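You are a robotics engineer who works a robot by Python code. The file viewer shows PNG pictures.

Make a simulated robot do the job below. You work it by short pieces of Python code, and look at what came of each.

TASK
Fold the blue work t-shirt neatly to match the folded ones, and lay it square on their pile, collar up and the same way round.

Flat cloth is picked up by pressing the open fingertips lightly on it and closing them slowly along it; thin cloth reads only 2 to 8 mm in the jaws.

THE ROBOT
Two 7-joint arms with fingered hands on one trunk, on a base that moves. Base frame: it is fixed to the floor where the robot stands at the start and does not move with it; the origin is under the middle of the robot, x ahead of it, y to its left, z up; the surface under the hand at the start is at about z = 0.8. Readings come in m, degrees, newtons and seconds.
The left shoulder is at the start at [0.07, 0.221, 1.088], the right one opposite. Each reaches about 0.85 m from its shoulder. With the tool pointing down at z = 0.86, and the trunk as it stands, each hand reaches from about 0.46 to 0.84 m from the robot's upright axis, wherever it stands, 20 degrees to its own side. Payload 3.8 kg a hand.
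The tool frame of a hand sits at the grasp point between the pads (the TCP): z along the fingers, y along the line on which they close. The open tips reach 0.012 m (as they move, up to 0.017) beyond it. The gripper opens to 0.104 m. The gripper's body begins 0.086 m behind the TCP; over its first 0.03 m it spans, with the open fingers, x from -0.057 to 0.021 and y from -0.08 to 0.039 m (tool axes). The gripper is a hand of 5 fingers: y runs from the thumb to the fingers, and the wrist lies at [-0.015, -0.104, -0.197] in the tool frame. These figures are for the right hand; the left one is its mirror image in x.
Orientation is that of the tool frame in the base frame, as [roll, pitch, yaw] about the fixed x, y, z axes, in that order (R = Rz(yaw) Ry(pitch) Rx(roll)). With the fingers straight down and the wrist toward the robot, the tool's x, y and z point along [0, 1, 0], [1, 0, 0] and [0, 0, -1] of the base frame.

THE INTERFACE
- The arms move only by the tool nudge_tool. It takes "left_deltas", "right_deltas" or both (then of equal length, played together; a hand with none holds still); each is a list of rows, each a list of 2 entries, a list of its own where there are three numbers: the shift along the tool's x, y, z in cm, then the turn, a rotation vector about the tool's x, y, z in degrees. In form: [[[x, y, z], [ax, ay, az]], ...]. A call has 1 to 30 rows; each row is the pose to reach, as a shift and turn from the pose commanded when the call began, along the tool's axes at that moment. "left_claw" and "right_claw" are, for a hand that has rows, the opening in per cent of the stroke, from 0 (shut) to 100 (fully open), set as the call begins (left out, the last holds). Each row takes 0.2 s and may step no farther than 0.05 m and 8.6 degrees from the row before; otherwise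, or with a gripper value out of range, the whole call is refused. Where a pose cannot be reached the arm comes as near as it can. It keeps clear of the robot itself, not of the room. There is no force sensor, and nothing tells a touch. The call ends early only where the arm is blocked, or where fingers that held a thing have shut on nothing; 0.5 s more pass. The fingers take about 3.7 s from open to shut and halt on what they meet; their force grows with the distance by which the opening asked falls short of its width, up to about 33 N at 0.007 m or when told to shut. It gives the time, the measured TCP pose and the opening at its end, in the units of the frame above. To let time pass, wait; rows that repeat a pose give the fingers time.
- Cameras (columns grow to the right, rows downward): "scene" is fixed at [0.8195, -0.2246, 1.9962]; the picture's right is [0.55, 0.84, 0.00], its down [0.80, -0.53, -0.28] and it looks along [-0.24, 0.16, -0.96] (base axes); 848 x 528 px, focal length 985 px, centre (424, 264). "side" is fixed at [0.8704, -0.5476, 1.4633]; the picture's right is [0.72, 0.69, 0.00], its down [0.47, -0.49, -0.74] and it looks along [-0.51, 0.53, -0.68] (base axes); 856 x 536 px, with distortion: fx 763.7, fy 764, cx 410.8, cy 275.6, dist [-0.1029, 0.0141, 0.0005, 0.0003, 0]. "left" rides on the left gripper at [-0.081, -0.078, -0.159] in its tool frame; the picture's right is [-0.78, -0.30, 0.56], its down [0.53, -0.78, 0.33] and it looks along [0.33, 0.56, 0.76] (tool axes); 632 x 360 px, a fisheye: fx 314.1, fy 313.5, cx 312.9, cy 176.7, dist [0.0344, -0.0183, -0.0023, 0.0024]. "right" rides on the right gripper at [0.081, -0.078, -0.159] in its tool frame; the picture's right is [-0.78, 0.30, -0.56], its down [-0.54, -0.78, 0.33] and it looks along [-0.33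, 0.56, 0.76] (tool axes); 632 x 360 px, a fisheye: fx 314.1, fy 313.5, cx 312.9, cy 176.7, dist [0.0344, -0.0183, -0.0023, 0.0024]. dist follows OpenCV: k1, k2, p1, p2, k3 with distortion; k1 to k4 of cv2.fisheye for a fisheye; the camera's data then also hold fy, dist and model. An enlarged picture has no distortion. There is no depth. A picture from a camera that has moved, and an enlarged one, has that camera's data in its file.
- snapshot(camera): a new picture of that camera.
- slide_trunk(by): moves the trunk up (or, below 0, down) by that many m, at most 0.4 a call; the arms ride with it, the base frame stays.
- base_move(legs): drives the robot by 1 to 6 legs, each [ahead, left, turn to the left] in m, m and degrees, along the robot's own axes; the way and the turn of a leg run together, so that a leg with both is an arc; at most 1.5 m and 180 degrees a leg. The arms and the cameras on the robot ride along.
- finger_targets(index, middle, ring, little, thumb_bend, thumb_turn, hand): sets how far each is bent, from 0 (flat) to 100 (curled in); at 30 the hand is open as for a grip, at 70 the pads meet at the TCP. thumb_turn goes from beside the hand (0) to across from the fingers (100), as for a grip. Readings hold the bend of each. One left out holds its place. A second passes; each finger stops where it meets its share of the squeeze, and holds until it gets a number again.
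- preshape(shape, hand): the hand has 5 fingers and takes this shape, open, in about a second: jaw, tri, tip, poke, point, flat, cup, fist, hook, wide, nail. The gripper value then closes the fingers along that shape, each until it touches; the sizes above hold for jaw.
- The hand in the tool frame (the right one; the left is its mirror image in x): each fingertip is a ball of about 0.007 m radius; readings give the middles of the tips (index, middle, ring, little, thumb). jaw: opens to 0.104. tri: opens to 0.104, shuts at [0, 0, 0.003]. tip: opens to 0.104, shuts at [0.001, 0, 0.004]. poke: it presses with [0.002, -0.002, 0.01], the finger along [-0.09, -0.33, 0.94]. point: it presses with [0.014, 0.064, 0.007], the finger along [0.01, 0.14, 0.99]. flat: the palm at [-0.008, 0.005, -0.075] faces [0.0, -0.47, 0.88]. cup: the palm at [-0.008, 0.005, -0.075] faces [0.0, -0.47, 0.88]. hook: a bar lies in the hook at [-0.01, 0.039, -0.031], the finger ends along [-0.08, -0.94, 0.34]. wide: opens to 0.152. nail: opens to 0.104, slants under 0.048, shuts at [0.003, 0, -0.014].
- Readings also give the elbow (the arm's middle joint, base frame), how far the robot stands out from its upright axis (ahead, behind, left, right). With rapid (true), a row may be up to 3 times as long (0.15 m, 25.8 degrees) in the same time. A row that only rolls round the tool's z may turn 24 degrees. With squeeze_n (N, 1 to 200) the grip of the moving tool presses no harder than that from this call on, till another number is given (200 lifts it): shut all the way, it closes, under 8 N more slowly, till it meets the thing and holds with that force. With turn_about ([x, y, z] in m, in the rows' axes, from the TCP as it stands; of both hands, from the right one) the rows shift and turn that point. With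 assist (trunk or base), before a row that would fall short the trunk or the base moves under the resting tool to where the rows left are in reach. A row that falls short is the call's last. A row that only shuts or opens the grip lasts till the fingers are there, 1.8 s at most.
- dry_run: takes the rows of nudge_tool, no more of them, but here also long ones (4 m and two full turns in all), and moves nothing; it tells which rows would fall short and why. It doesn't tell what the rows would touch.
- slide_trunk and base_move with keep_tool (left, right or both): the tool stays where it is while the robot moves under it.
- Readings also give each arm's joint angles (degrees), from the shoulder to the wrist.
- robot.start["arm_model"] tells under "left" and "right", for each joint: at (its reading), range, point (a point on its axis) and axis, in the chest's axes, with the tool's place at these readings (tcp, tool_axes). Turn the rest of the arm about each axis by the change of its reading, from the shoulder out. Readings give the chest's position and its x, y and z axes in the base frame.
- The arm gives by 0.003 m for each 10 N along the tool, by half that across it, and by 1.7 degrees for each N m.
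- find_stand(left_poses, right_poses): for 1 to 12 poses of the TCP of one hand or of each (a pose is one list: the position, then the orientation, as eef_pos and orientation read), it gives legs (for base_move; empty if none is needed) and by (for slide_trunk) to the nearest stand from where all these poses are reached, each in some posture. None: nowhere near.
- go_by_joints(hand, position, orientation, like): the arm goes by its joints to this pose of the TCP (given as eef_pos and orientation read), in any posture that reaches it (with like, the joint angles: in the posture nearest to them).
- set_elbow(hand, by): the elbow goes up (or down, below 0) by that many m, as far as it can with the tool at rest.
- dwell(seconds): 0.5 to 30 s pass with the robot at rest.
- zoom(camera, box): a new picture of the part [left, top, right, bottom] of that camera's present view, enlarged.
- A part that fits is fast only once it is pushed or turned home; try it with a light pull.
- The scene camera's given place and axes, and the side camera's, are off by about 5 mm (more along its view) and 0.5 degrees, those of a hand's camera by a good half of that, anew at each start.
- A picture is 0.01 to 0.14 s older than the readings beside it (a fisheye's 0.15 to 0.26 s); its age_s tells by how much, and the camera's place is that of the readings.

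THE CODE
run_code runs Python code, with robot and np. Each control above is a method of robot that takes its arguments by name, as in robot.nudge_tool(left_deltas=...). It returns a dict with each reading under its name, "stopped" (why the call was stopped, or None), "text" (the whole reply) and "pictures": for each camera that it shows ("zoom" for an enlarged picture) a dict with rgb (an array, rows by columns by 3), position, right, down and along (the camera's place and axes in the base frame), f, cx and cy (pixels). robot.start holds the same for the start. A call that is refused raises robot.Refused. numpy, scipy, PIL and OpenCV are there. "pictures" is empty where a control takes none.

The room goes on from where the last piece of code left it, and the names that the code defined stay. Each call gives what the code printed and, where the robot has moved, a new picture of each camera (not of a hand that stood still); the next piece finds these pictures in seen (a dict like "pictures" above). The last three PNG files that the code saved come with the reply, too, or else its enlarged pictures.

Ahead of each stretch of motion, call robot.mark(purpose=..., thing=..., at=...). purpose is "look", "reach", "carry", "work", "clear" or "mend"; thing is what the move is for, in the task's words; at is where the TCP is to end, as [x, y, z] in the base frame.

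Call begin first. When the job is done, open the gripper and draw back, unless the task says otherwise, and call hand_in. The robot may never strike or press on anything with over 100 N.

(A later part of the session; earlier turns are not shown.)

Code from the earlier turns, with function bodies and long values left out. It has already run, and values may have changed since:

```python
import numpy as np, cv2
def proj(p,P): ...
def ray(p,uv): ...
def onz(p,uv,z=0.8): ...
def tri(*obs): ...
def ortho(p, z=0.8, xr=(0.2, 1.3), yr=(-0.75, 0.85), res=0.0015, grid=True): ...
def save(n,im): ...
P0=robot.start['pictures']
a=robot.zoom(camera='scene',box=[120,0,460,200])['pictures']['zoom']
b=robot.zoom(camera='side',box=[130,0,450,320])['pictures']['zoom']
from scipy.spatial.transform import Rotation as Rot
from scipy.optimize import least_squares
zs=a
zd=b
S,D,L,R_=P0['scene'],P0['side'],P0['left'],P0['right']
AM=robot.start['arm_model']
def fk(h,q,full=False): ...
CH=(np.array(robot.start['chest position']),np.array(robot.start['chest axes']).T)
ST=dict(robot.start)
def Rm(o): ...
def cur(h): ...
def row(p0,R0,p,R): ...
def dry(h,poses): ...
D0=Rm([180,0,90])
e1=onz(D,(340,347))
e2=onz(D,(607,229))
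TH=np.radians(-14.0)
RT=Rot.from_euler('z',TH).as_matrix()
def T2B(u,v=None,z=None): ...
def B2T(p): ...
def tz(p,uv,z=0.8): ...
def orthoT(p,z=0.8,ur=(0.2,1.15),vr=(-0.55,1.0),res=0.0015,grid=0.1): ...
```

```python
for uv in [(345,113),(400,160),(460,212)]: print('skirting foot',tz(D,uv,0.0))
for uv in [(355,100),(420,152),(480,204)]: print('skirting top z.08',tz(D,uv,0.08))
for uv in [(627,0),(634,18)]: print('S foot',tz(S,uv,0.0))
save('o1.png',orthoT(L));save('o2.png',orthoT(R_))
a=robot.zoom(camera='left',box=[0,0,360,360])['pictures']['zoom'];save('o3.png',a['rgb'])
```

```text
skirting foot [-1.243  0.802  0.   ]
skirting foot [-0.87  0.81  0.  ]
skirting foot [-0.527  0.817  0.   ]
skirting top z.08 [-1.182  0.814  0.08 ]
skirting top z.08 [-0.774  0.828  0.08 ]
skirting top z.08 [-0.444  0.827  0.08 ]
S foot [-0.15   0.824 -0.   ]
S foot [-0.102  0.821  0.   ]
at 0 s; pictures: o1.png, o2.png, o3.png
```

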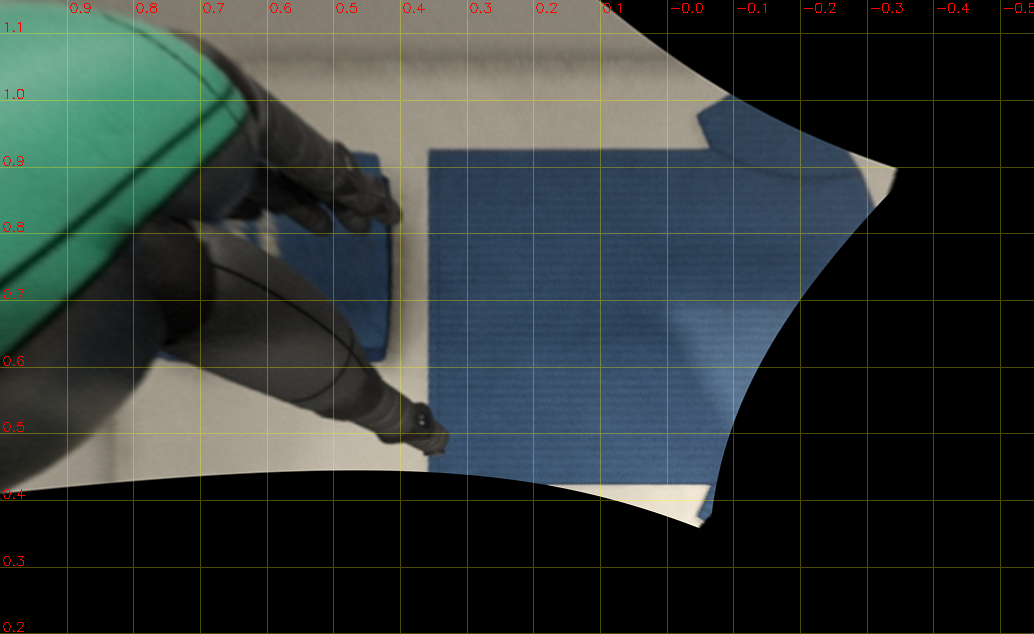

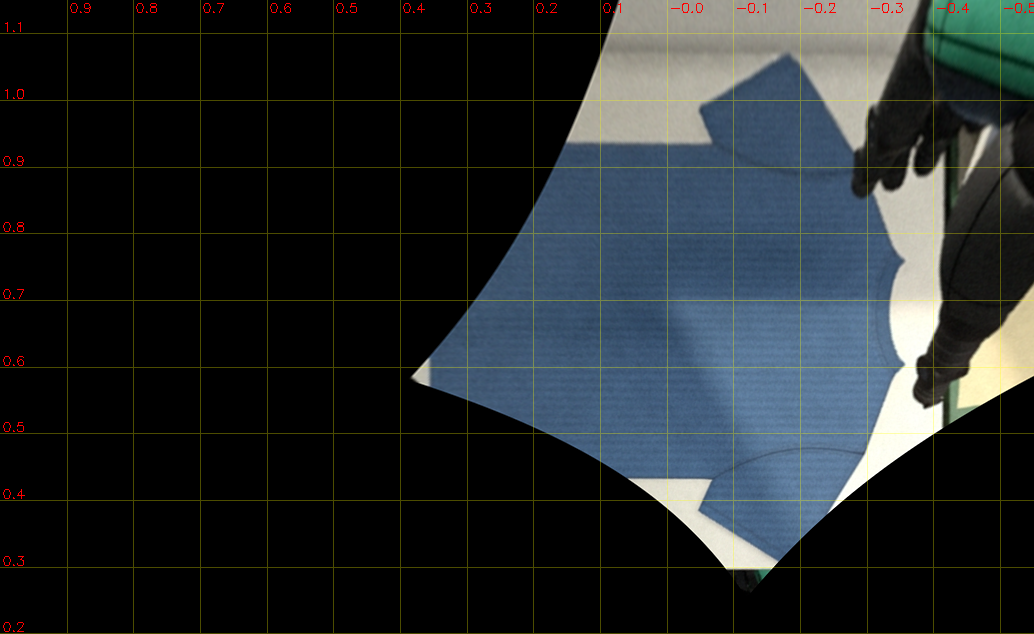

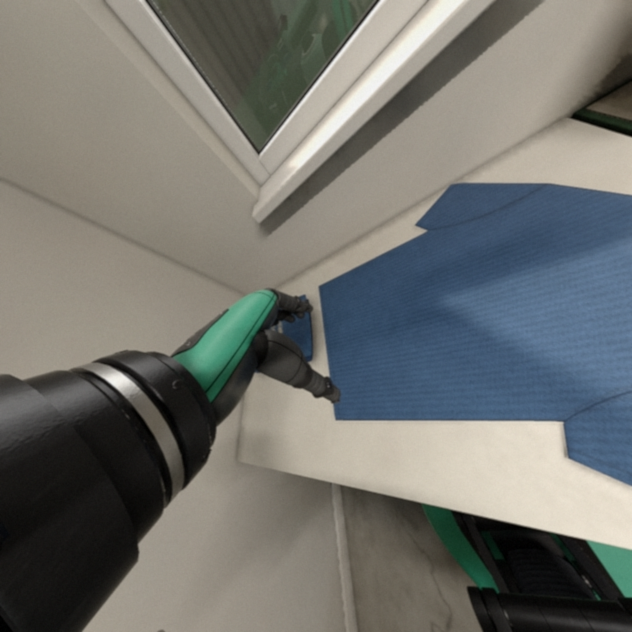

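```python
def ik(h,p,R,q0=None,ch=None,w=0.002):
    c,Cm=ch or CH
    pl=Cm.T@(np.array(p)-c);Rl=Cm.T@R
    rg=np.array(AM[h]['range']);q0=np.clip(np.array(q0 if q0 is not None else AM[h]['at'],float),rg[:,0]+2.1,rg[:,1]-2.1)
    def f(q):
        T,A=fk(h,q);return np.r_[(T-pl)*10,Rot.from_matrix(A@Rl.T).as_rotvec(),w*np.radians(q-q0)]
    s=least_squares(f,q0,bounds=(rg[:,0]+2,rg[:,1]-2),x_scale=57.)
    T,A,pts=fk(h,s.x,True)
    return s.x,np.linalg.norm(T-pl),np.degrees(np.linalg.norm(s.fun[3:6])),c+Cm@pts[3]
def ori(yaw=0,tilt=0,roll=0):
    # yaw: direction thumb->fingers from table's u axis; tilt: fingers lean forward; roll about the pinch axis
    return RT@Rot.from_euler('z',yaw,degrees=True).as_matrix()@D0@Rot.from_euler('xy',[-tilt,roll],degrees=True).as_matrix()
print(ori(14,30).round(2))
def short(t): return t.split('\n')[0][:330]
for x in (0.81,0.83,0.84,0.86,0.87,0.88):
    print(x,short(dry('right',[([x,-0.22,0.808],D0)])['text']))
for u,v,yw in [(0.35,-0.16,0),(0.35,-0.16,20),(0.35,-0.16,45),(0.40,-0.16,0),(0.45,-0.16,0),(0.5,-0.16,0)]:
    print('R',u,v,yw,short(dry('right',[(T2B(u,v,0.95),ori(yw)),(T2B(u,v,0.81),ori(yw))])['text']),ik('right',T2B(u,v,0.81),ori(yw))[0].round())
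for u,v,yw in [(0.46,0.31,0),(0.55,0.31,0)]:
    print('L',u,v,yw,short(dry('left',[(T2B(u,v,0.95),ori(yw)),(T2B(u,v,0.81),ori(yw))])['text']),ik('left',T2B(u,v,0.81),ori(yw))[0].round())
```

```text
[[ 0.    0.87  0.5 ]
 [ 1.   -0.   -0.  ]
 [ 0.    0.5  -0.87]]
0.81 right hand would fall short: row 1 (row 1: joint 1, 2 at its end (1 is at the shoulder); short by 0.096 m and 0.0 degrees; the last pose is in reach with the trunk moved by -0.15 m; with assist the robot looks for a place from which the rows are in reach)
0.83 right hand would fall short: row 1 (row 1: joint 1, 2 at its end (1 is at the shoulder); short by 0.116 m and 0.0 degrees; the last pose is in reach with the trunk moved by -0.1 m; with assist the robot looks for a place from which the rows are in reach)
0.84 right hand would fall short: row 1 (row 1: joint 1, 2 at its end (1 is at the shoulder); short by 0.125 m and 0.0 degrees; the last pose is in reach with the trunk moved by -0.1 m; with assist the robot looks for a place from which the rows are in reach)
0.86 right hand would fall short: row 1 (row 1: joint 1, 2 at its end (1 is at the shoulder); short by 0.146 m and 0.0 degrees; the last pose is in reach with the trunk moved by -0.15 m; with assist the robot looks for a place from which the rows are in reach)
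0.87 right hand would fall short: row 1 (row 1: joint 1, 2 at its end (1 is at the shoulder); short by 0.156 m and 0.0 degrees; no clear posture reaches the last pose from here; it does with the base 0.1 m ahead and 0.0 to the left and the trunk moved by -0.15; with assist the robot looks for a place from which the rows are in reach)
0.88 right hand would fall short: row 1 (row 1: joint 1, 2 at its end (1 is at the shoulder); short by 0.166 m and 0.0 degrees; no clear posture reaches the last pose from here; it does with the base 0.1 m ahead and 0.0 to the left and the trunk moved by -0.15; with assist the robot looks for a place from which the rows are in reach)
R 0.35 -0.16 0 right hand would fall short: row 1, 2 (row 1: joint 4 at its end (1 is at the shoulder); short by 0.118 m and 7.0 degrees; the last pose is in reach with the trunk moved by 0.15 m; with assist the robot looks for a place from which the rows are in reach) [ 85.  81. -86. 142.  67. -87.  75.]
R 0.35 -0.16 20 right hand would fall short: row 1, 2 (row 1: joint 4 at its end (1 is at the shoulder); short by 0.109 m and 2.0 degrees; the last pose is in reach with the trunk moved by 0.1 m; with assist the robot looks for a place from which the rows are in reach) [ -3. 143. -22. 142. 162.  -5. -27.]
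R 0.35 -0.16 45 right hand would fall short: row 1, 2 (row 1: joint 4 at its end (1 is at the shoulder); short by 0.088 m and 10.0 degrees; the last pose is in reach with the trunk moved by 0.1 m; with assist the robot looks for a place from which the rows are in reach) [-64.  67.  57. 142.  91. -50. -11.]
R 0.4 -0.16 0 right hand would fall short: row 1, 2 (row 1: joint 4 at its end (1 is at the shoulder); short by 0.076 m and 5.0 degrees; the last pose is in reach with the trunk moved by 0.1 m; with assist the robot looks for a place from which the rows are in reach) [ 71.  85. -73. 142.  58. -80.  74.]
R 0.45 -0.16 0 right hand would fall short: row 1, 2 (row 1: joint 4 at its end (1 is at the shoulder); short by 0.026 m and 2.0 degrees; the last pose is in reach with the trunk moved by 0.05 m; with assist the robot looks for a place from which the rows are in reach) [ 45.  85. -49. 142.  44. -74.  76.]
R 0.5 -0.16 0 every row is in reach [ 14.  68. -14. 136.  34. -80.  63.]
L 0.46 0.31 0 every row is in reach [ 85.  66. -86. 120.  51. -57.  50.]
L 0.55 0.31 0 every row is in reach [ 85.  51. -82.  99.  55. -57.  41.]
at 0 s; pictures: scene, side
```

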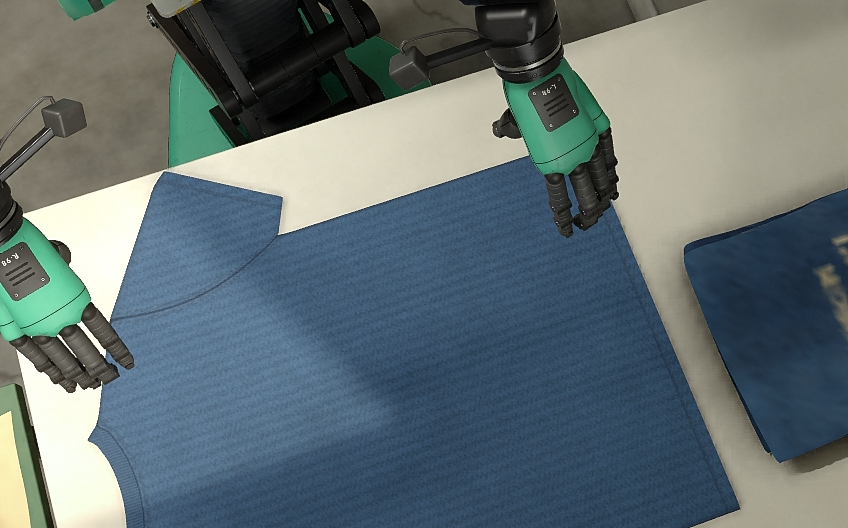

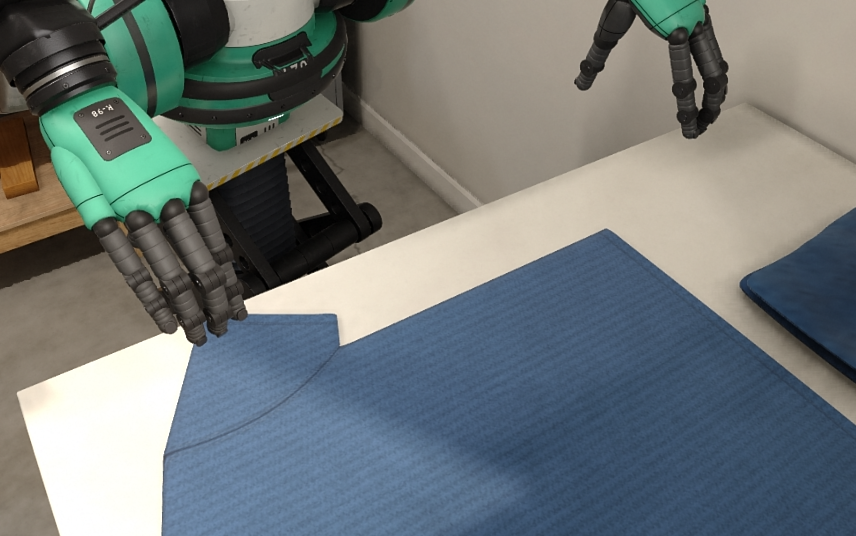

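```python
def upd(r):
    global CH
    for k,v in r.items():
        if k not in('pictures','text') and v is not None: ST[k]=v
    CH=(np.array(ST['chest position']),np.array(ST['chest axes']).T)
    return r
def rep():
    for h in('left','right'):
        p,R=cur(h);Rl=RT.T@R
        print(h,'uvz',B2T(p).round(4),'z-axis',Rl[:,2].round(2),'y-axis',Rl[:,1].round(2),'w',ST[h+'_grip_width'],'q',ST[h+'_joint angles'],'elbow',B2T(ST[h+'_elbow']).round(2))
    b=ST['robot x, y, heading'];print('t',ST['time_s'],'base uv',B2T([b[0],b[1],0])[:2].round(3),'psi',round(b[2]+14,1),'chest',ST['chest position'],'pitch',np.degrees(np.arcsin(-ST['chest axes'][0][2])).round(1),ST['trunk travel left (down, up)'],ST['stands out'])
CHLOG=[(ST['trunk travel left (down, up)'],ST['chest position'],ST['chest axes'],ST['robot x, y, heading'])]
robot.mark(purpose='reach',thing='blue work t-shirt, near sleeve and hem corner',at=list(T2B(0.35,-0.16,0.815)))
r=upd(robot.slide_trunk(by=0.14,keep_tool='both'));print(r['stopped']);rep()
CHLOG.append((ST['trunk travel left (down, up)'],ST['chest position'],ST['chest axes'],ST['robot x, y, heading']))
```

```text
None
left uvz [0.5607 0.1999 1.1084] z-axis [-0.  0. -1.] y-axis [ 0.97  0.25 -0.  ] w 0.1037 q [93.4, 28.2, -79.5, 87.4, 58.1, -81.5, 59.1] elbow [0.21 0.4  1.25]
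right uvz [ 0.5474 -0.2439  1.0976] z-axis [ 0.01 -0.   -1.  ] y-axis [0.97 0.24 0.01] w 0.1037 q [-3.3, 100.2, 10.8, 115.9, 81.2, -57.0, 33.4] elbow [ 0.18 -0.48  1.29]
t 2.8 base uv [ 0.    -0.001] psi 14.1 chest [-0.0133, 0.0001, 1.2413] pitch 3.2 [-0.313, 0.144] [0.67, 0.32, 0.4, 0.58]
at 3 s; pictures: scene, side
```

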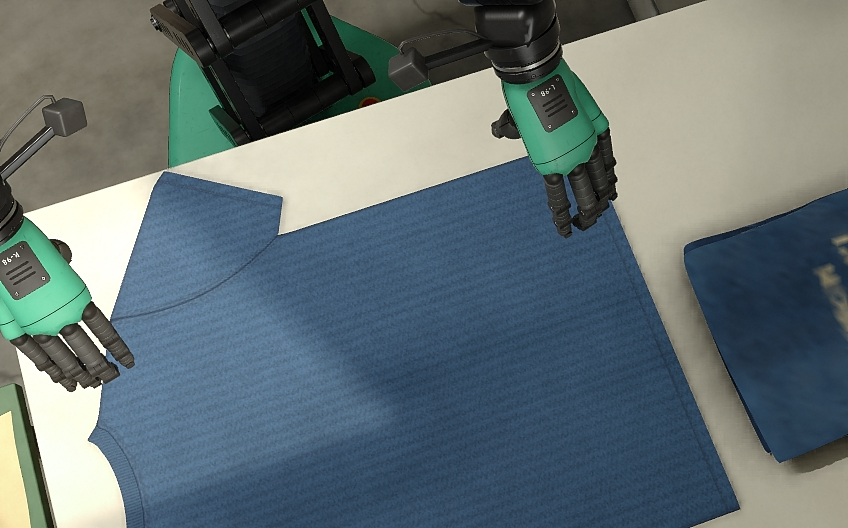

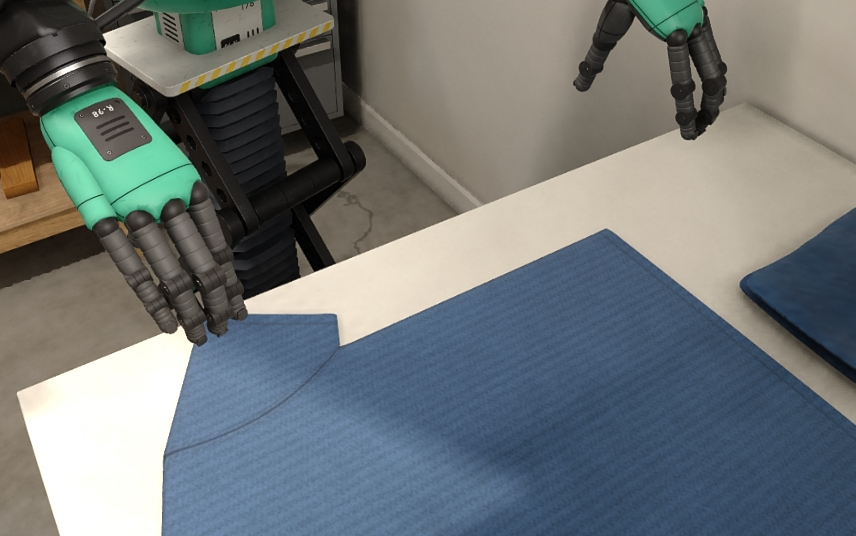

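```python
from scipy.spatial.transform import Slerp
from scipy.interpolate import PchipInterpolator
CMD={h:cur(h) for h in('left','right')}
def P(u,v,z,yaw=0,tilt=0,roll=0): return (T2B(u,v,z),ori(yaw,tilt,roll))
def path(start,wps,n,ease=True):
    ps=[start]+list(wps);X=np.array([p for p,R in ps]);Rs=Rot.from_matrix([R for p,R in ps])
    d=np.linalg.norm(np.diff(X,axis=0),axis=1)+0.15*(Rs[:-1].inv()*Rs[1:]).magnitude()+1e-6
    s=np.r_[0,np.cumsum(d)]/d.sum();s[-1]=1
    t=np.arange(1,n+1)/n
    if ease: t=0.5*t+0.5*(0.5-0.5*np.cos(np.pi*t))
    t=np.clip(t,0,1)
    Xi=PchipInterpolator(s,X)(t);Ri=Slerp(s,Rs)(t).as_matrix()
    return list(zip(Xi,Ri))
def go(left=None,right=None,dryrun=False,**kw):
    a={}
    for h,ps in(('left',left),('right',right)):
        if ps is not None: a[h+'_deltas']=[row(*CMD[h],p,R) for p,R in ps]
    if dryrun:
        r=robot.dry_run(**a);return '\n'.join(l for l in r['text'].split('\n') if 'fingertips' not in l)
    r=robot.nudge_tool(**a,**kw);upd(r)
    for h,ps in(('left',left),('right',right)):
        if ps is not None:
            CMD[h]=ps[-1] if not r['stopped'] else cur(h)
            print(h,'meas-cmd uvz mm',(B2T(cur(h)[0]-ps[-1][0])*1000).round(1))
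    if r['stopped']: print('STOPPED',r['stopped'])
    return r
for yw in (0,14,25):
    Rp=path(CMD['right'],[P(0.40,-0.17,0.92,yw),P(0.35,-0.16,0.84,yw)],10)
    Rp+=[P(0.35,-0.16,0.812,yw),P(0.36,-0.16,0.88,yw),P(0.45,-0.16,0.96,yw),P(0.55,-0.16,0.97,yw),P(0.65,-0.16,0.92,yw),P(0.72,-0.16,0.83,yw)]
    print(yw,go(right=Rp,dryrun=True))
for yw in (0,14):
    Lp=path(CMD['left'],[P(0.48,0.31,0.92,yw),P(0.465,0.325,0.84,yw)],10)
    Lp+=[P(0.465,0.325,0.812,yw),P(0.5,0.325,0.87,yw),P(0.55,0.325,0.88,yw),P(0.62,0.325,0.83,yw),P(0.66,0.325,0.83,yw),P(0.69,0.325,0.83,yw)]
    print(yw,go(left=Lp,dryrun=True))
```

```text
0 right hand would fall short: row 8, 12, 13 (row 8: joint 4 at its end (1 is at the shoulder); short by 0.038 m and 0.0 degrees; another posture of the arm reaches the last pose; with assist the robot looks for a place from which the rows are in reach)
14 right hand would fall short: row 12 (row 12: joint 4 at its end (1 is at the shoulder); short by 0.012 m and 0.0 degrees; another posture of the arm reaches the last pose; with assist the robot looks for a place from which the rows are in reach)
25 every row is in reach
0 left hand would fall short: row 15, 16 (row 15: the arm is stretched; short by 0.01 m and 0.0 degrees; the last pose is in reach with the trunk moved by -0.15 m; with assist the robot looks for a place from which the rows are in reach)
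14 left hand would fall short: row 15, 16 (row 15: the arm is stretched; short by 0.005 m and 0.0 degrees; the last pose is in reach with the trunk moved by -0.15 m; with assist the robot looks for a place from which the rows are in reach)
at 3 s; pictures: scene, side
```

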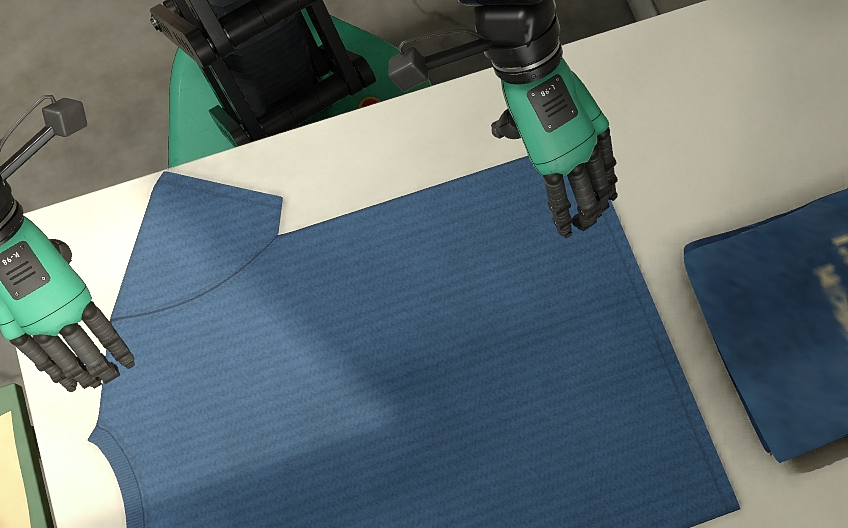

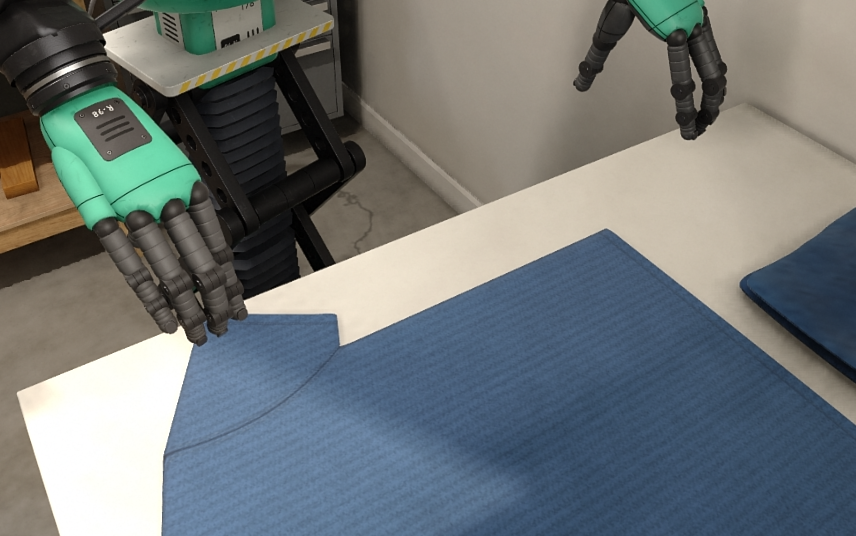

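```python
Rp=path(CMD['right'],[P(0.43,-0.18,0.92,8),P(0.355,-0.16,0.84,3)],11)
Lp=path(CMD['left'],[P(0.48,0.31,0.92,3),P(0.465,0.325,0.84,0)],11)
t=go(left=Lp,right=Rp,dryrun=True);print(t)
if 'every row' in t:
    robot.mark(purpose='reach',thing='blue work t-shirt, near sleeve and hem corner',at=list(T2B(0.355,-0.16,0.84)))
    r=go(left=Lp,right=Rp,left_claw=50,right_claw=50);rep();print(ST['left_fingertips'],ST['right_fingertips'],ST['left_bend'],ST['right_bend'])
```

```text
every row is in reach
left meas-cmd uvz mm [-0.2 -0.5  0.9]
right meas-cmd uvz mm [-0.4  0.9  1.4]
left uvz [0.4648 0.3245 0.8409] z-axis [ 0. -0. -1.] y-axis [ 1. -0.  0.] w 0.0508 q [67.0, 55.2, -90.1, 97.9, 43.1, -41.8, 48.3] elbow [0.08 0.48 1.15]
right uvz [ 0.3546 -0.1591  0.8414] z-axis [ 0.    0.01 -1.  ] y-axis [1.   0.05 0.01] w 0.0514 q [-27.1, 59.8, -14.9, 141.0, 2.0, -68.0, 68.7] elbow [ 0.09 -0.46  1.09]
t 5.5 base uv [ 0.    -0.001] psi 14.1 chest [-0.0136, -0.0, 1.2404] pitch 3.2 [-0.313, 0.144] [0.6, 0.32, 0.51, 0.55]
[[-0.0054, 0.0335, 0.0041], [0.0115, 0.0322, 0.0038], [0.027, 0.0338, -0.0005], [0.0423, 0.0358, -0.0125], [0.0, -0.034, 0.0031]] [[0.0063, 0.0329, 0.0042], [-0.0108, 0.0328, 0.0037], [-0.0266, 0.0339, -0.0002], [-0.042, 0.0361, -0.0134], [-0.0013, -0.0346, 0.0032]] [50.0, 50.0, 50.0, 50.0, 51.0, 100.0] [50.0, 50.0, 50.0, 50.0, 50.0, 100.0]
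at 6 s; pictures: scene, right, left, side
```

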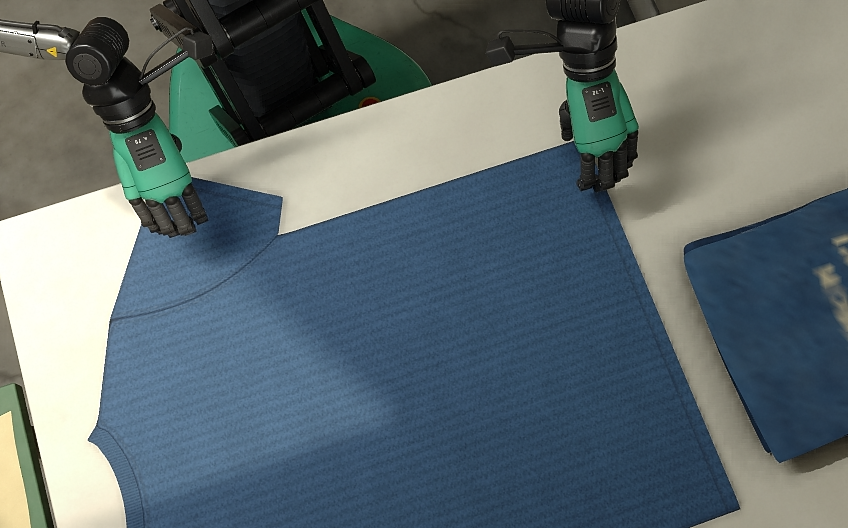

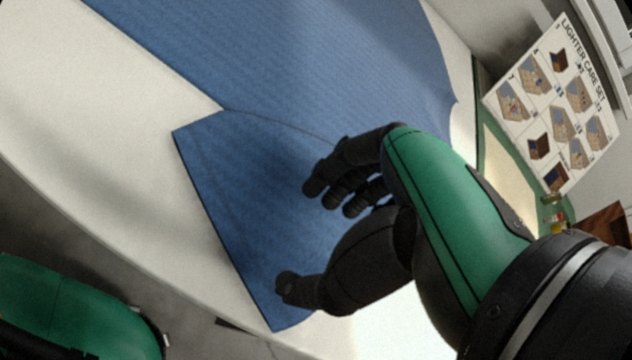

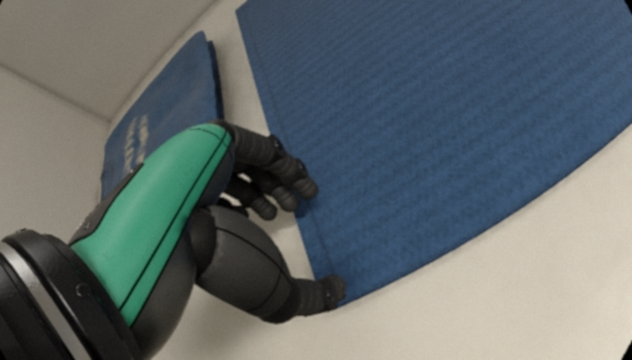

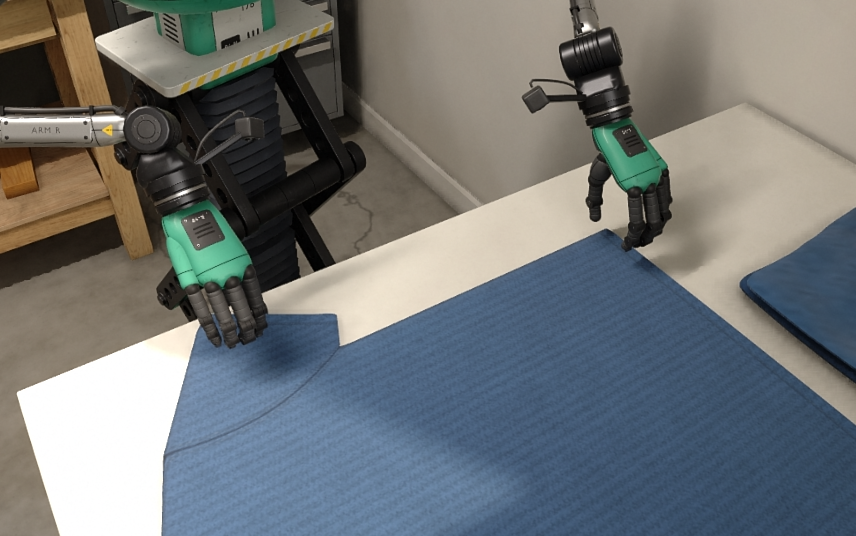

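```python
P1={k:dict(v) for k,v in seen.items()}
a=robot.zoom(camera='left',box=[70,15,250,215])['pictures']['zoom'];save('o1.png',a['rgb']);zp=a
save('o2.png',orthoT(a,0.83,(0.5,1.0),(0.3,0.9),0.0008))
b=robot.zoom(camera='right',box=[140,80,360,350])['pictures']['zoom'];save('o3.png',b['rgb']);zr=b
R1,L1=P1['right'],P1['left']
for n,o in [('cuff lo',((R_,(19,252)),(R1,(171,132)))),('armpit',((R_,(49,241)),(R1,(223,109)))),('neck',((R_,(271,291)),(R1,(456,101)))),('far hem',((L,(318,114)),(L1,(235,12))))]:
    x,e=tri(*o);print(n,B2T(x).round(4),e)
for z in (0.795,0.8,0.805): print(z,tz(R1,(171,132),z),tz(R1,(223,109),z),tz(R1,(274,332),z),tz(L1,(340,306),z),tz(L1,(500,222),z),tz(L1,(312,270),z),tz(L1,(235,12),z))
```

```text
cuff lo [ 0.3853 -0.0486  0.793 ] [0.0024071733057306876, 0.0024071733057306525]
armpit [ 0.4298 -0.0689  0.7941] [0.0021410169976937036, 0.0021410169976937635]
neck [ 0.5934 -0.3022  0.8656] [0.03251123744429802, 0.032511237444297965]
far hem [0.9269 0.3587 0.7968] [0.0002937624629534962, 0.0002937624629534659]
0.795 [ 0.383 -0.051  0.795] [ 0.428 -0.071  0.795] [ 0.298 -0.187  0.795] [0.427 0.35  0.795] [0.425 0.226 0.795] [0.462 0.362 0.795] [0.932 0.36  0.795]
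0.8 [ 0.381 -0.052  0.8  ] [ 0.425 -0.071  0.8  ] [ 0.298 -0.184  0.8  ] [0.426 0.347 0.8  ] [0.424 0.227 0.8  ] [0.46  0.359 0.8  ] [0.919 0.357 0.8  ]
0.805 [ 0.378 -0.053  0.805] [ 0.421 -0.072  0.805] [ 0.297 -0.182  0.805] [0.425 0.345 0.805] [0.423 0.227 0.805] [0.458 0.356 0.805] [0.905 0.354 0.805]
at 6 s; pictures: o1.png, o2.png, o3.png
```

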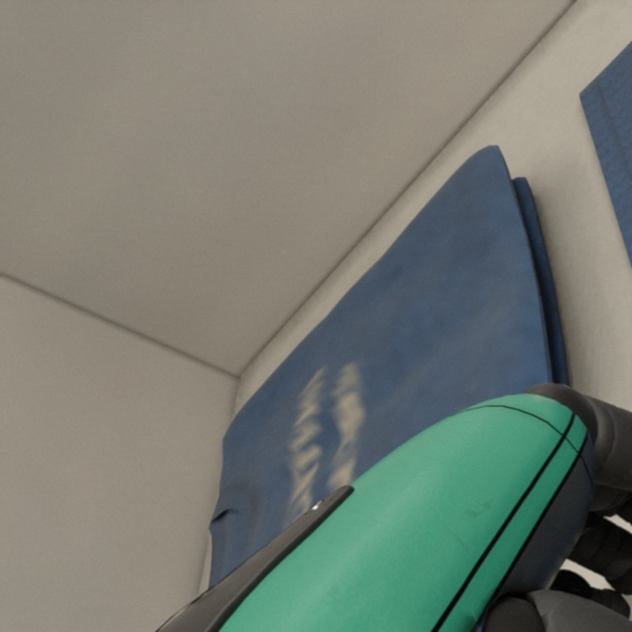

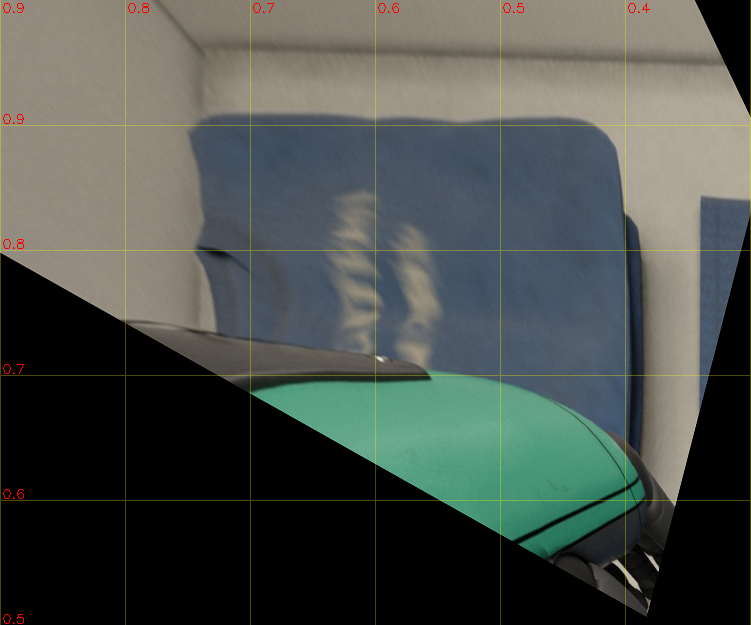

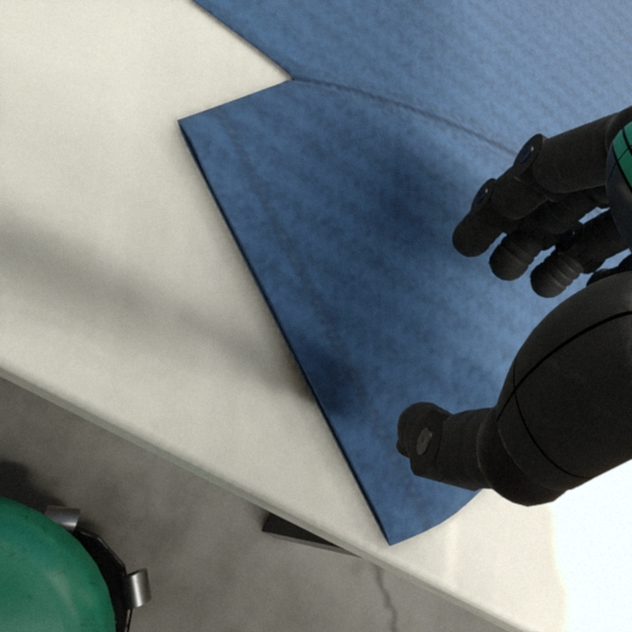

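```python
print('leg',tz(zr,(265,530),0.0),tz(zr,(268,515),0.0),'base',tz(zr,(100,600),0.25),tz(zr,(145,580),0.1),tz(zr,(70,512),0.1))
robot.mark(purpose='reach',thing='blue work t-shirt, near sleeve and hem corner',at=list(T2B(0.359,-0.162,0.806)))
Rp=path(CMD['right'],[P(0.359,-0.162,0.818,2),P(0.359,-0.162,0.805,2)],5)
Lp=path(CMD['left'],[P(0.467,0.333,0.818,0),P(0.467,0.333,0.805,0)],5)
r=go(left=Lp,right=Rp);rep();print(ST['left_fingertips'],ST['right_fingertips'],ST['left_bend'],ST['right_bend'])
a=robot.zoom(camera='left',box=[230,150,410,330])['pictures']['zoom']
b=robot.zoom(camera='right',box=[220,150,400,330])['pictures']['zoom']
c=robot.zoom(camera='side',box=[560,190,700,280])['pictures']['zoom']
```

```text
leg [ 0.338 -0.384  0.   ] [ 0.357 -0.377  0.   ] base [ 0.214 -0.196  0.25 ] [ 0.234 -0.251  0.1  ] [ 0.265 -0.137  0.1  ]
left meas-cmd uvz mm [ 1.4 -0.4  7.7]
right meas-cmd uvz mm [-0.1  1.   6.6]
left uvz [0.4684 0.3326 0.8127] z-axis [ 0.01 -0.   -1.  ] y-axis [ 1.   -0.    0.01] w 0.0517 q [64.0, 53.0, -90.2, 92.6, 41.0, -37.7, 48.1] elbow [0.09 0.47 1.14]
right uvz [ 0.3589 -0.161   0.8116] z-axis [ 0.01  0.01 -1.  ] y-axis [1.   0.04 0.01] w 0.052 q [-25.1, 56.0, -18.6, 135.4, -1.4, -65.0, 68.1] elbow [ 0.08 -0.45  1.08]
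t 7.0 base uv [ 0.    -0.001] psi 14.1 chest [-0.0158, -0.0001, 1.2406] pitch 3.1 [-0.313, 0.144] [0.6, 0.32, 0.5, 0.54]
[[-0.0054, 0.0335, 0.0041], [0.0113, 0.0331, 0.0024], [0.027, 0.0338, -0.0005], [0.0423, 0.0358, -0.0125], [0.0, -0.034, 0.0031]] [[0.0063, 0.0329, 0.0042], [-0.0108, 0.0328, 0.0037], [-0.0266, 0.0339, -0.0002], [-0.042, 0.0361, -0.0134], [-0.0013, -0.0346, 0.0032]] [50.0, 51.0, 50.0, 50.0, 50.0, 100.0] [50.0, 51.0, 50.0, 50.0, 50.0, 100.0]
at 7 s; pictures: scene, right, left, side, 055_zoom.png, 056_zoom.png, 057_zoom.png
```

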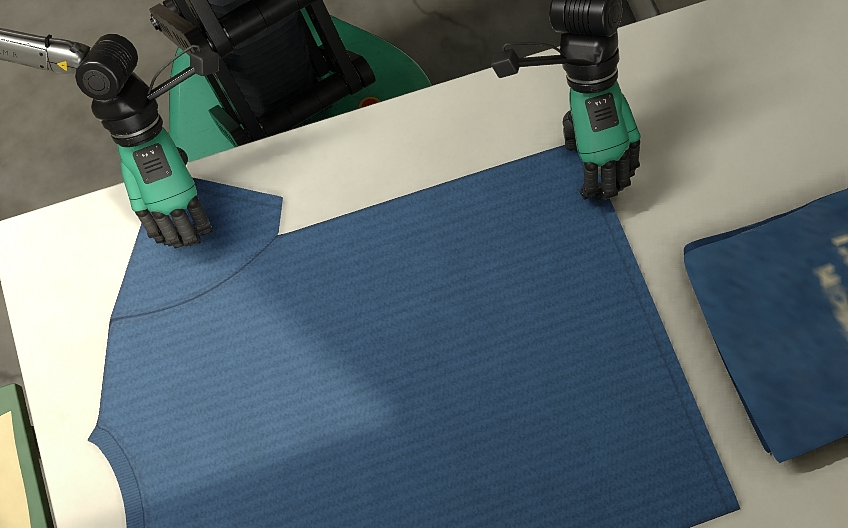

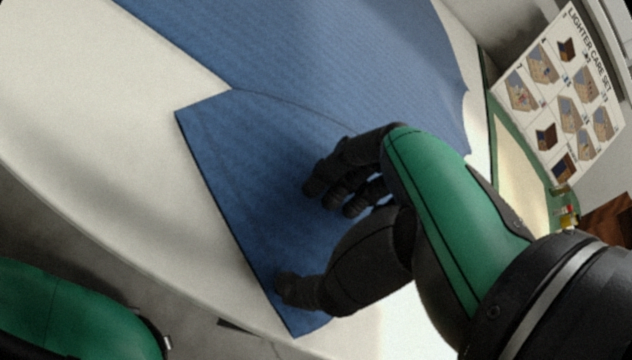

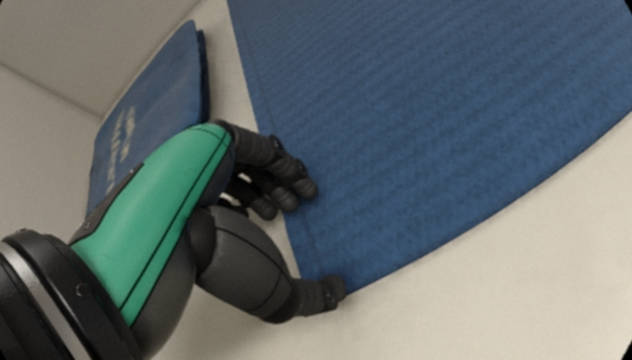

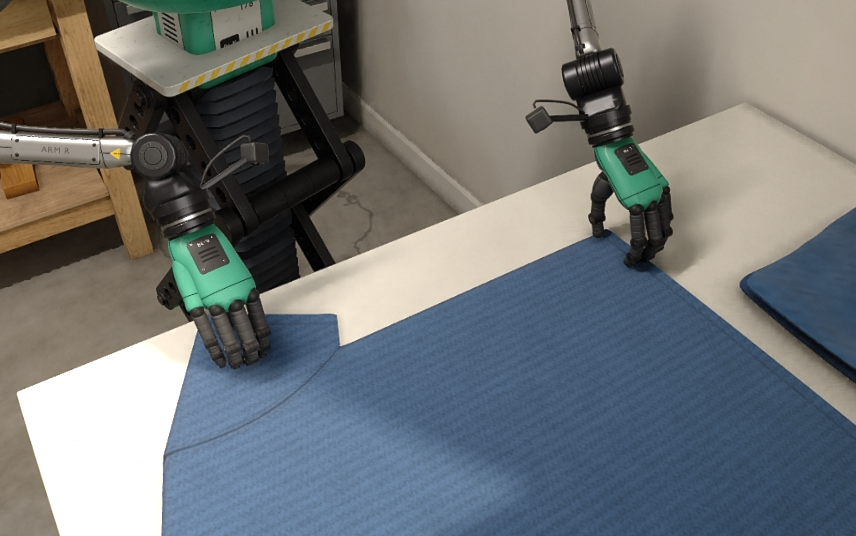

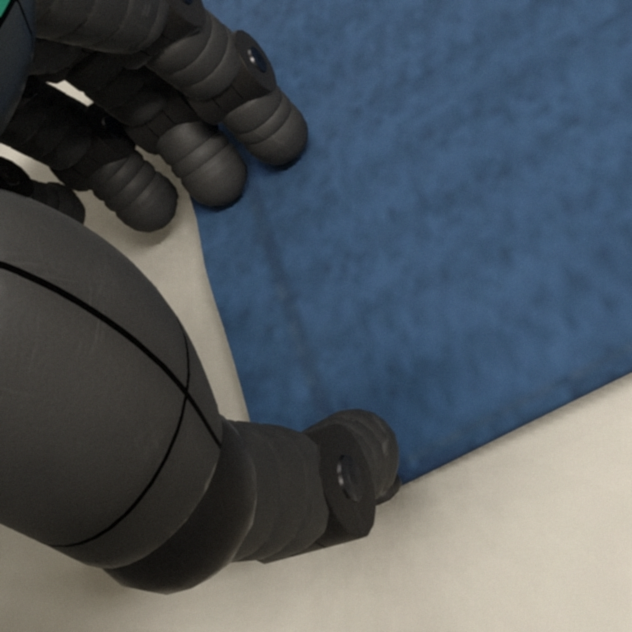

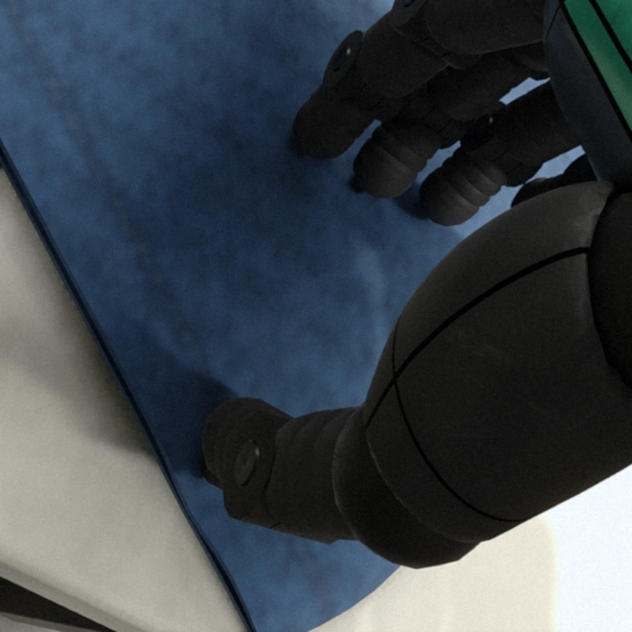

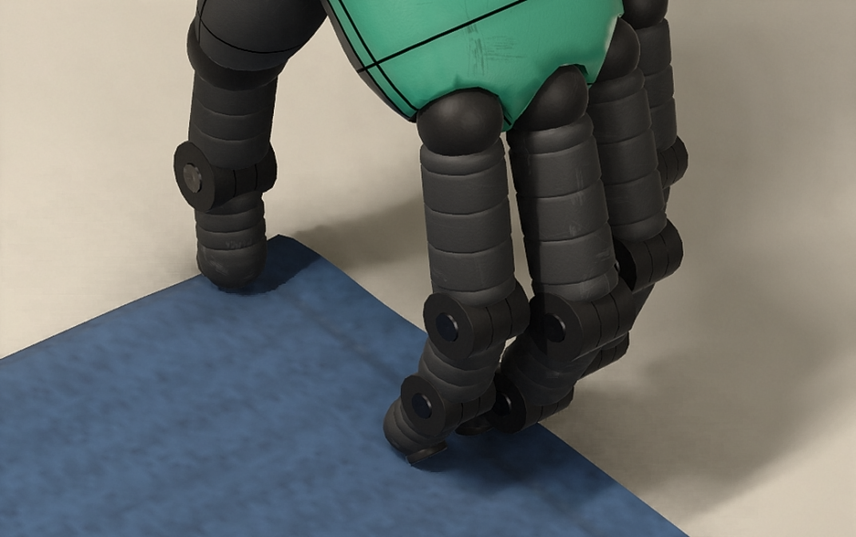

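```python
robot.mark(purpose='work',thing='blue work t-shirt, pinch the near side',at=list(T2B(0.359,-0.162,0.811)))
Rp=[P(0.359,-0.162,0.8085,2)]*10
Lp=[P(0.467,0.333,0.809,0)]*10
r=go(left=Lp,right=Rp,left_claw=0,right_claw=0);rep();print(ST['left_fingertips'],ST['right_fingertips'],ST['left_bend'],ST['right_bend'])
a=robot.zoom(camera='left',box=[230,150,410,330])['pictures']['zoom']
b=robot.zoom(camera='right',box=[220,150,400,330])['pictures']['zoom']
c=robot.zoom(camera='side',box=[560,190,700,280])['pictures']['zoom']
```

```text
left meas-cmd uvz mm [ 2.1 -1.2  5.6]
right meas-cmd uvz mm [0.1 1.5 4.3]
left uvz [0.4691 0.3318 0.8146] z-axis [ 0.01 -0.   -1.  ] y-axis [ 1.   -0.    0.01] w 0.0 q [64.2, 53.2, -90.0, 93.0, 41.3, -38.0, 47.9] elbow [0.09 0.47 1.14]
right uvz [ 0.3591 -0.1605  0.8128] z-axis [ 0.01  0.01 -1.  ] y-axis [1.   0.04 0.01] w 0.0 q [-25.4, 56.2, -18.3, 135.8, -1.3, -65.1, 68.2] elbow [ 0.08 -0.45  1.08]
t 9.5 base uv [ 0.    -0.001] psi 14.1 chest [-0.0144, 0.0, 1.2404] pitch 3.2 [-0.313, 0.144] [0.58, 0.32, 0.5, 0.54]
[[-0.006, 0.0058, 0.0051], [0.0111, 0.0058, 0.005], [0.0266, -0.0003, 0.0021], [0.0435, 0.002, -0.0119], [0.0, -0.0113, 0.0047]] [[0.0052, 0.0032, 0.0036], [-0.0117, 0.0027, 0.0043], [-0.027, -0.0006, 0.0002], [-0.043, 0.002, -0.0122], [-0.0011, -0.0111, 0.0042]] [66.0, 70.0, 72.0, 72.0, 70.0, 100.0] [70.0, 71.0, 72.0, 72.0, 70.0, 100.0]
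at 10 s; pictures: scene, right, left, side, 060_zoom.png, 061_zoom.png, 062_zoom.png
```

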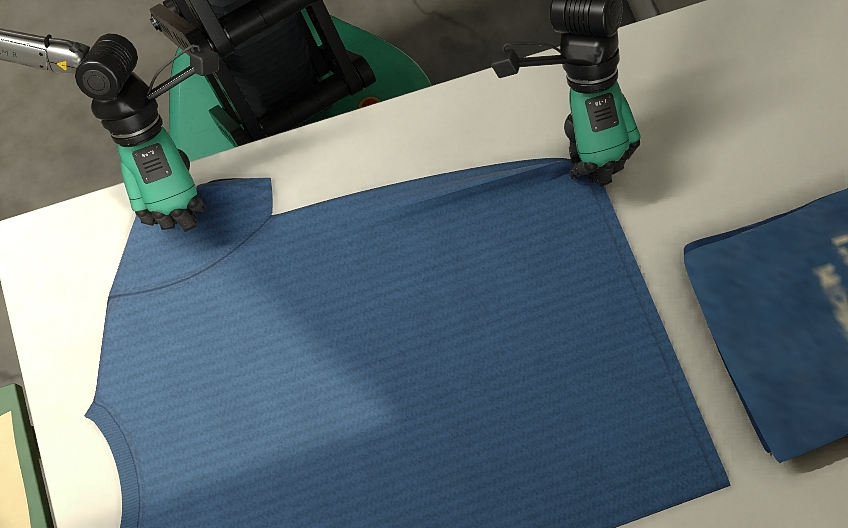

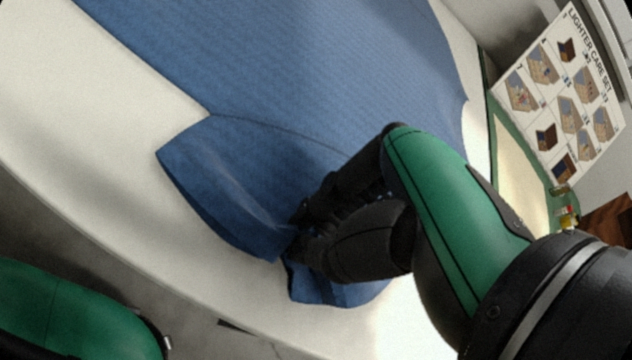

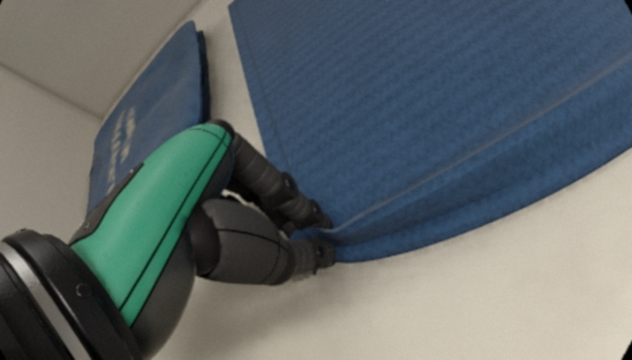

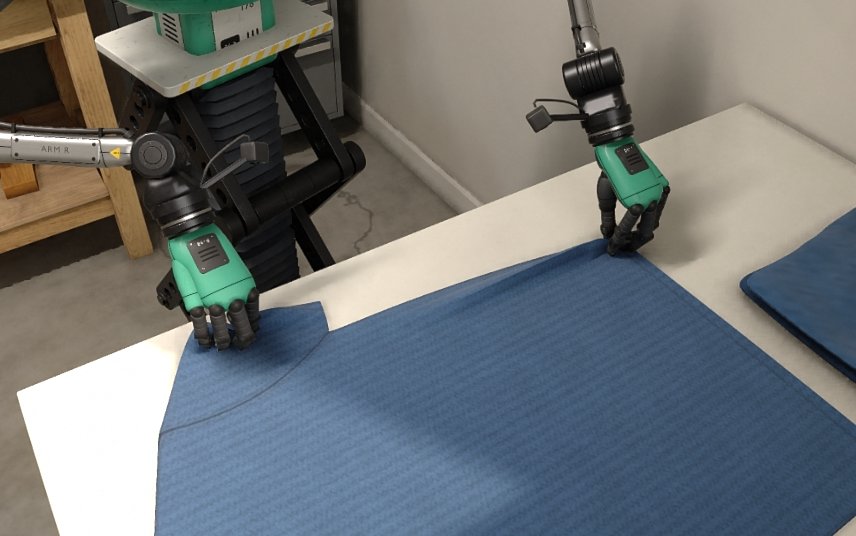

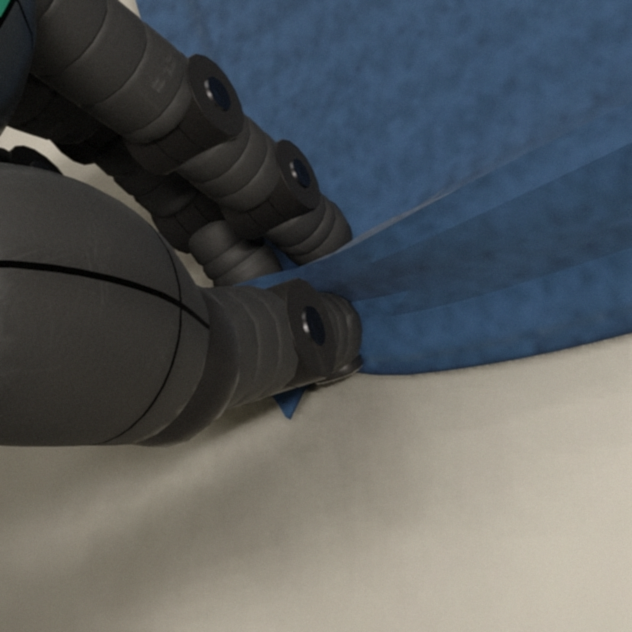

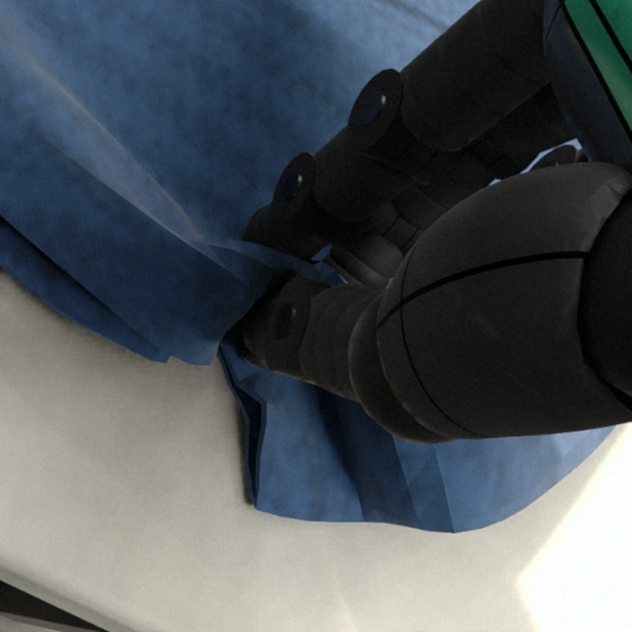

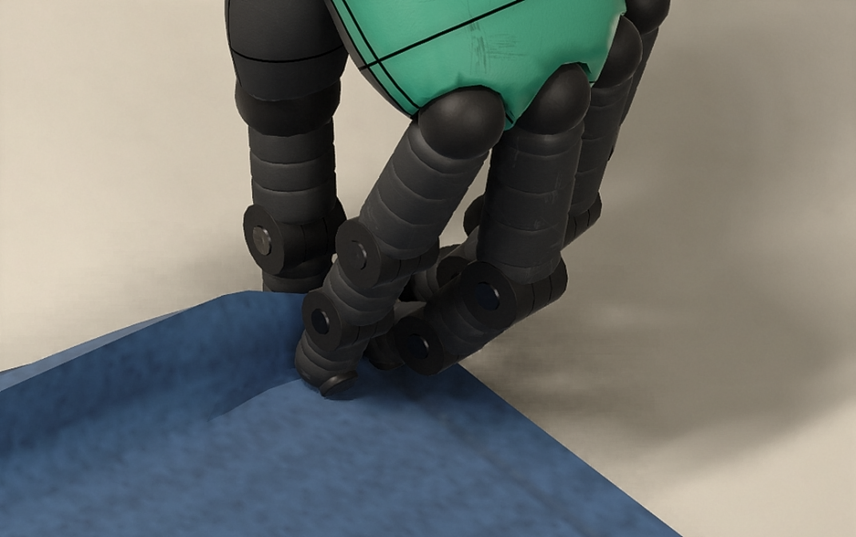

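```python
S2=seen['scene'];D2=seen['side']
for n,a_,b_ in [('hem far',(739,509),(730,486)),('neck',(88,439),(85,415)),('armpit',(277,237),(272,215)),('seam',(111,320),(108,297))]:
    print(n,tz(S,a_),tz(S2,b_),tz(S2,b_)-tz(S,a_))
save('o1.png',orthoT(S2,0.8,(0.2,1.0),(-0.45,0.6),0.001))
```

```text
hem far [0.923 0.348 0.8  ] [0.895 0.349 0.8  ] [-0.028  0.001  0.   ]
neck [ 0.589 -0.357  0.8  ] [ 0.56  -0.353  0.8  ] [-0.029  0.004  0.   ]
armpit [ 0.42  -0.068  0.8  ] [ 0.389 -0.065  0.8  ] [-0.031  0.003  0.   ]
seam [ 0.455 -0.294  0.8  ] [ 0.425 -0.291  0.8  ] [-0.03   0.003  0.   ]
at 10 s; pictures: o1.png
```

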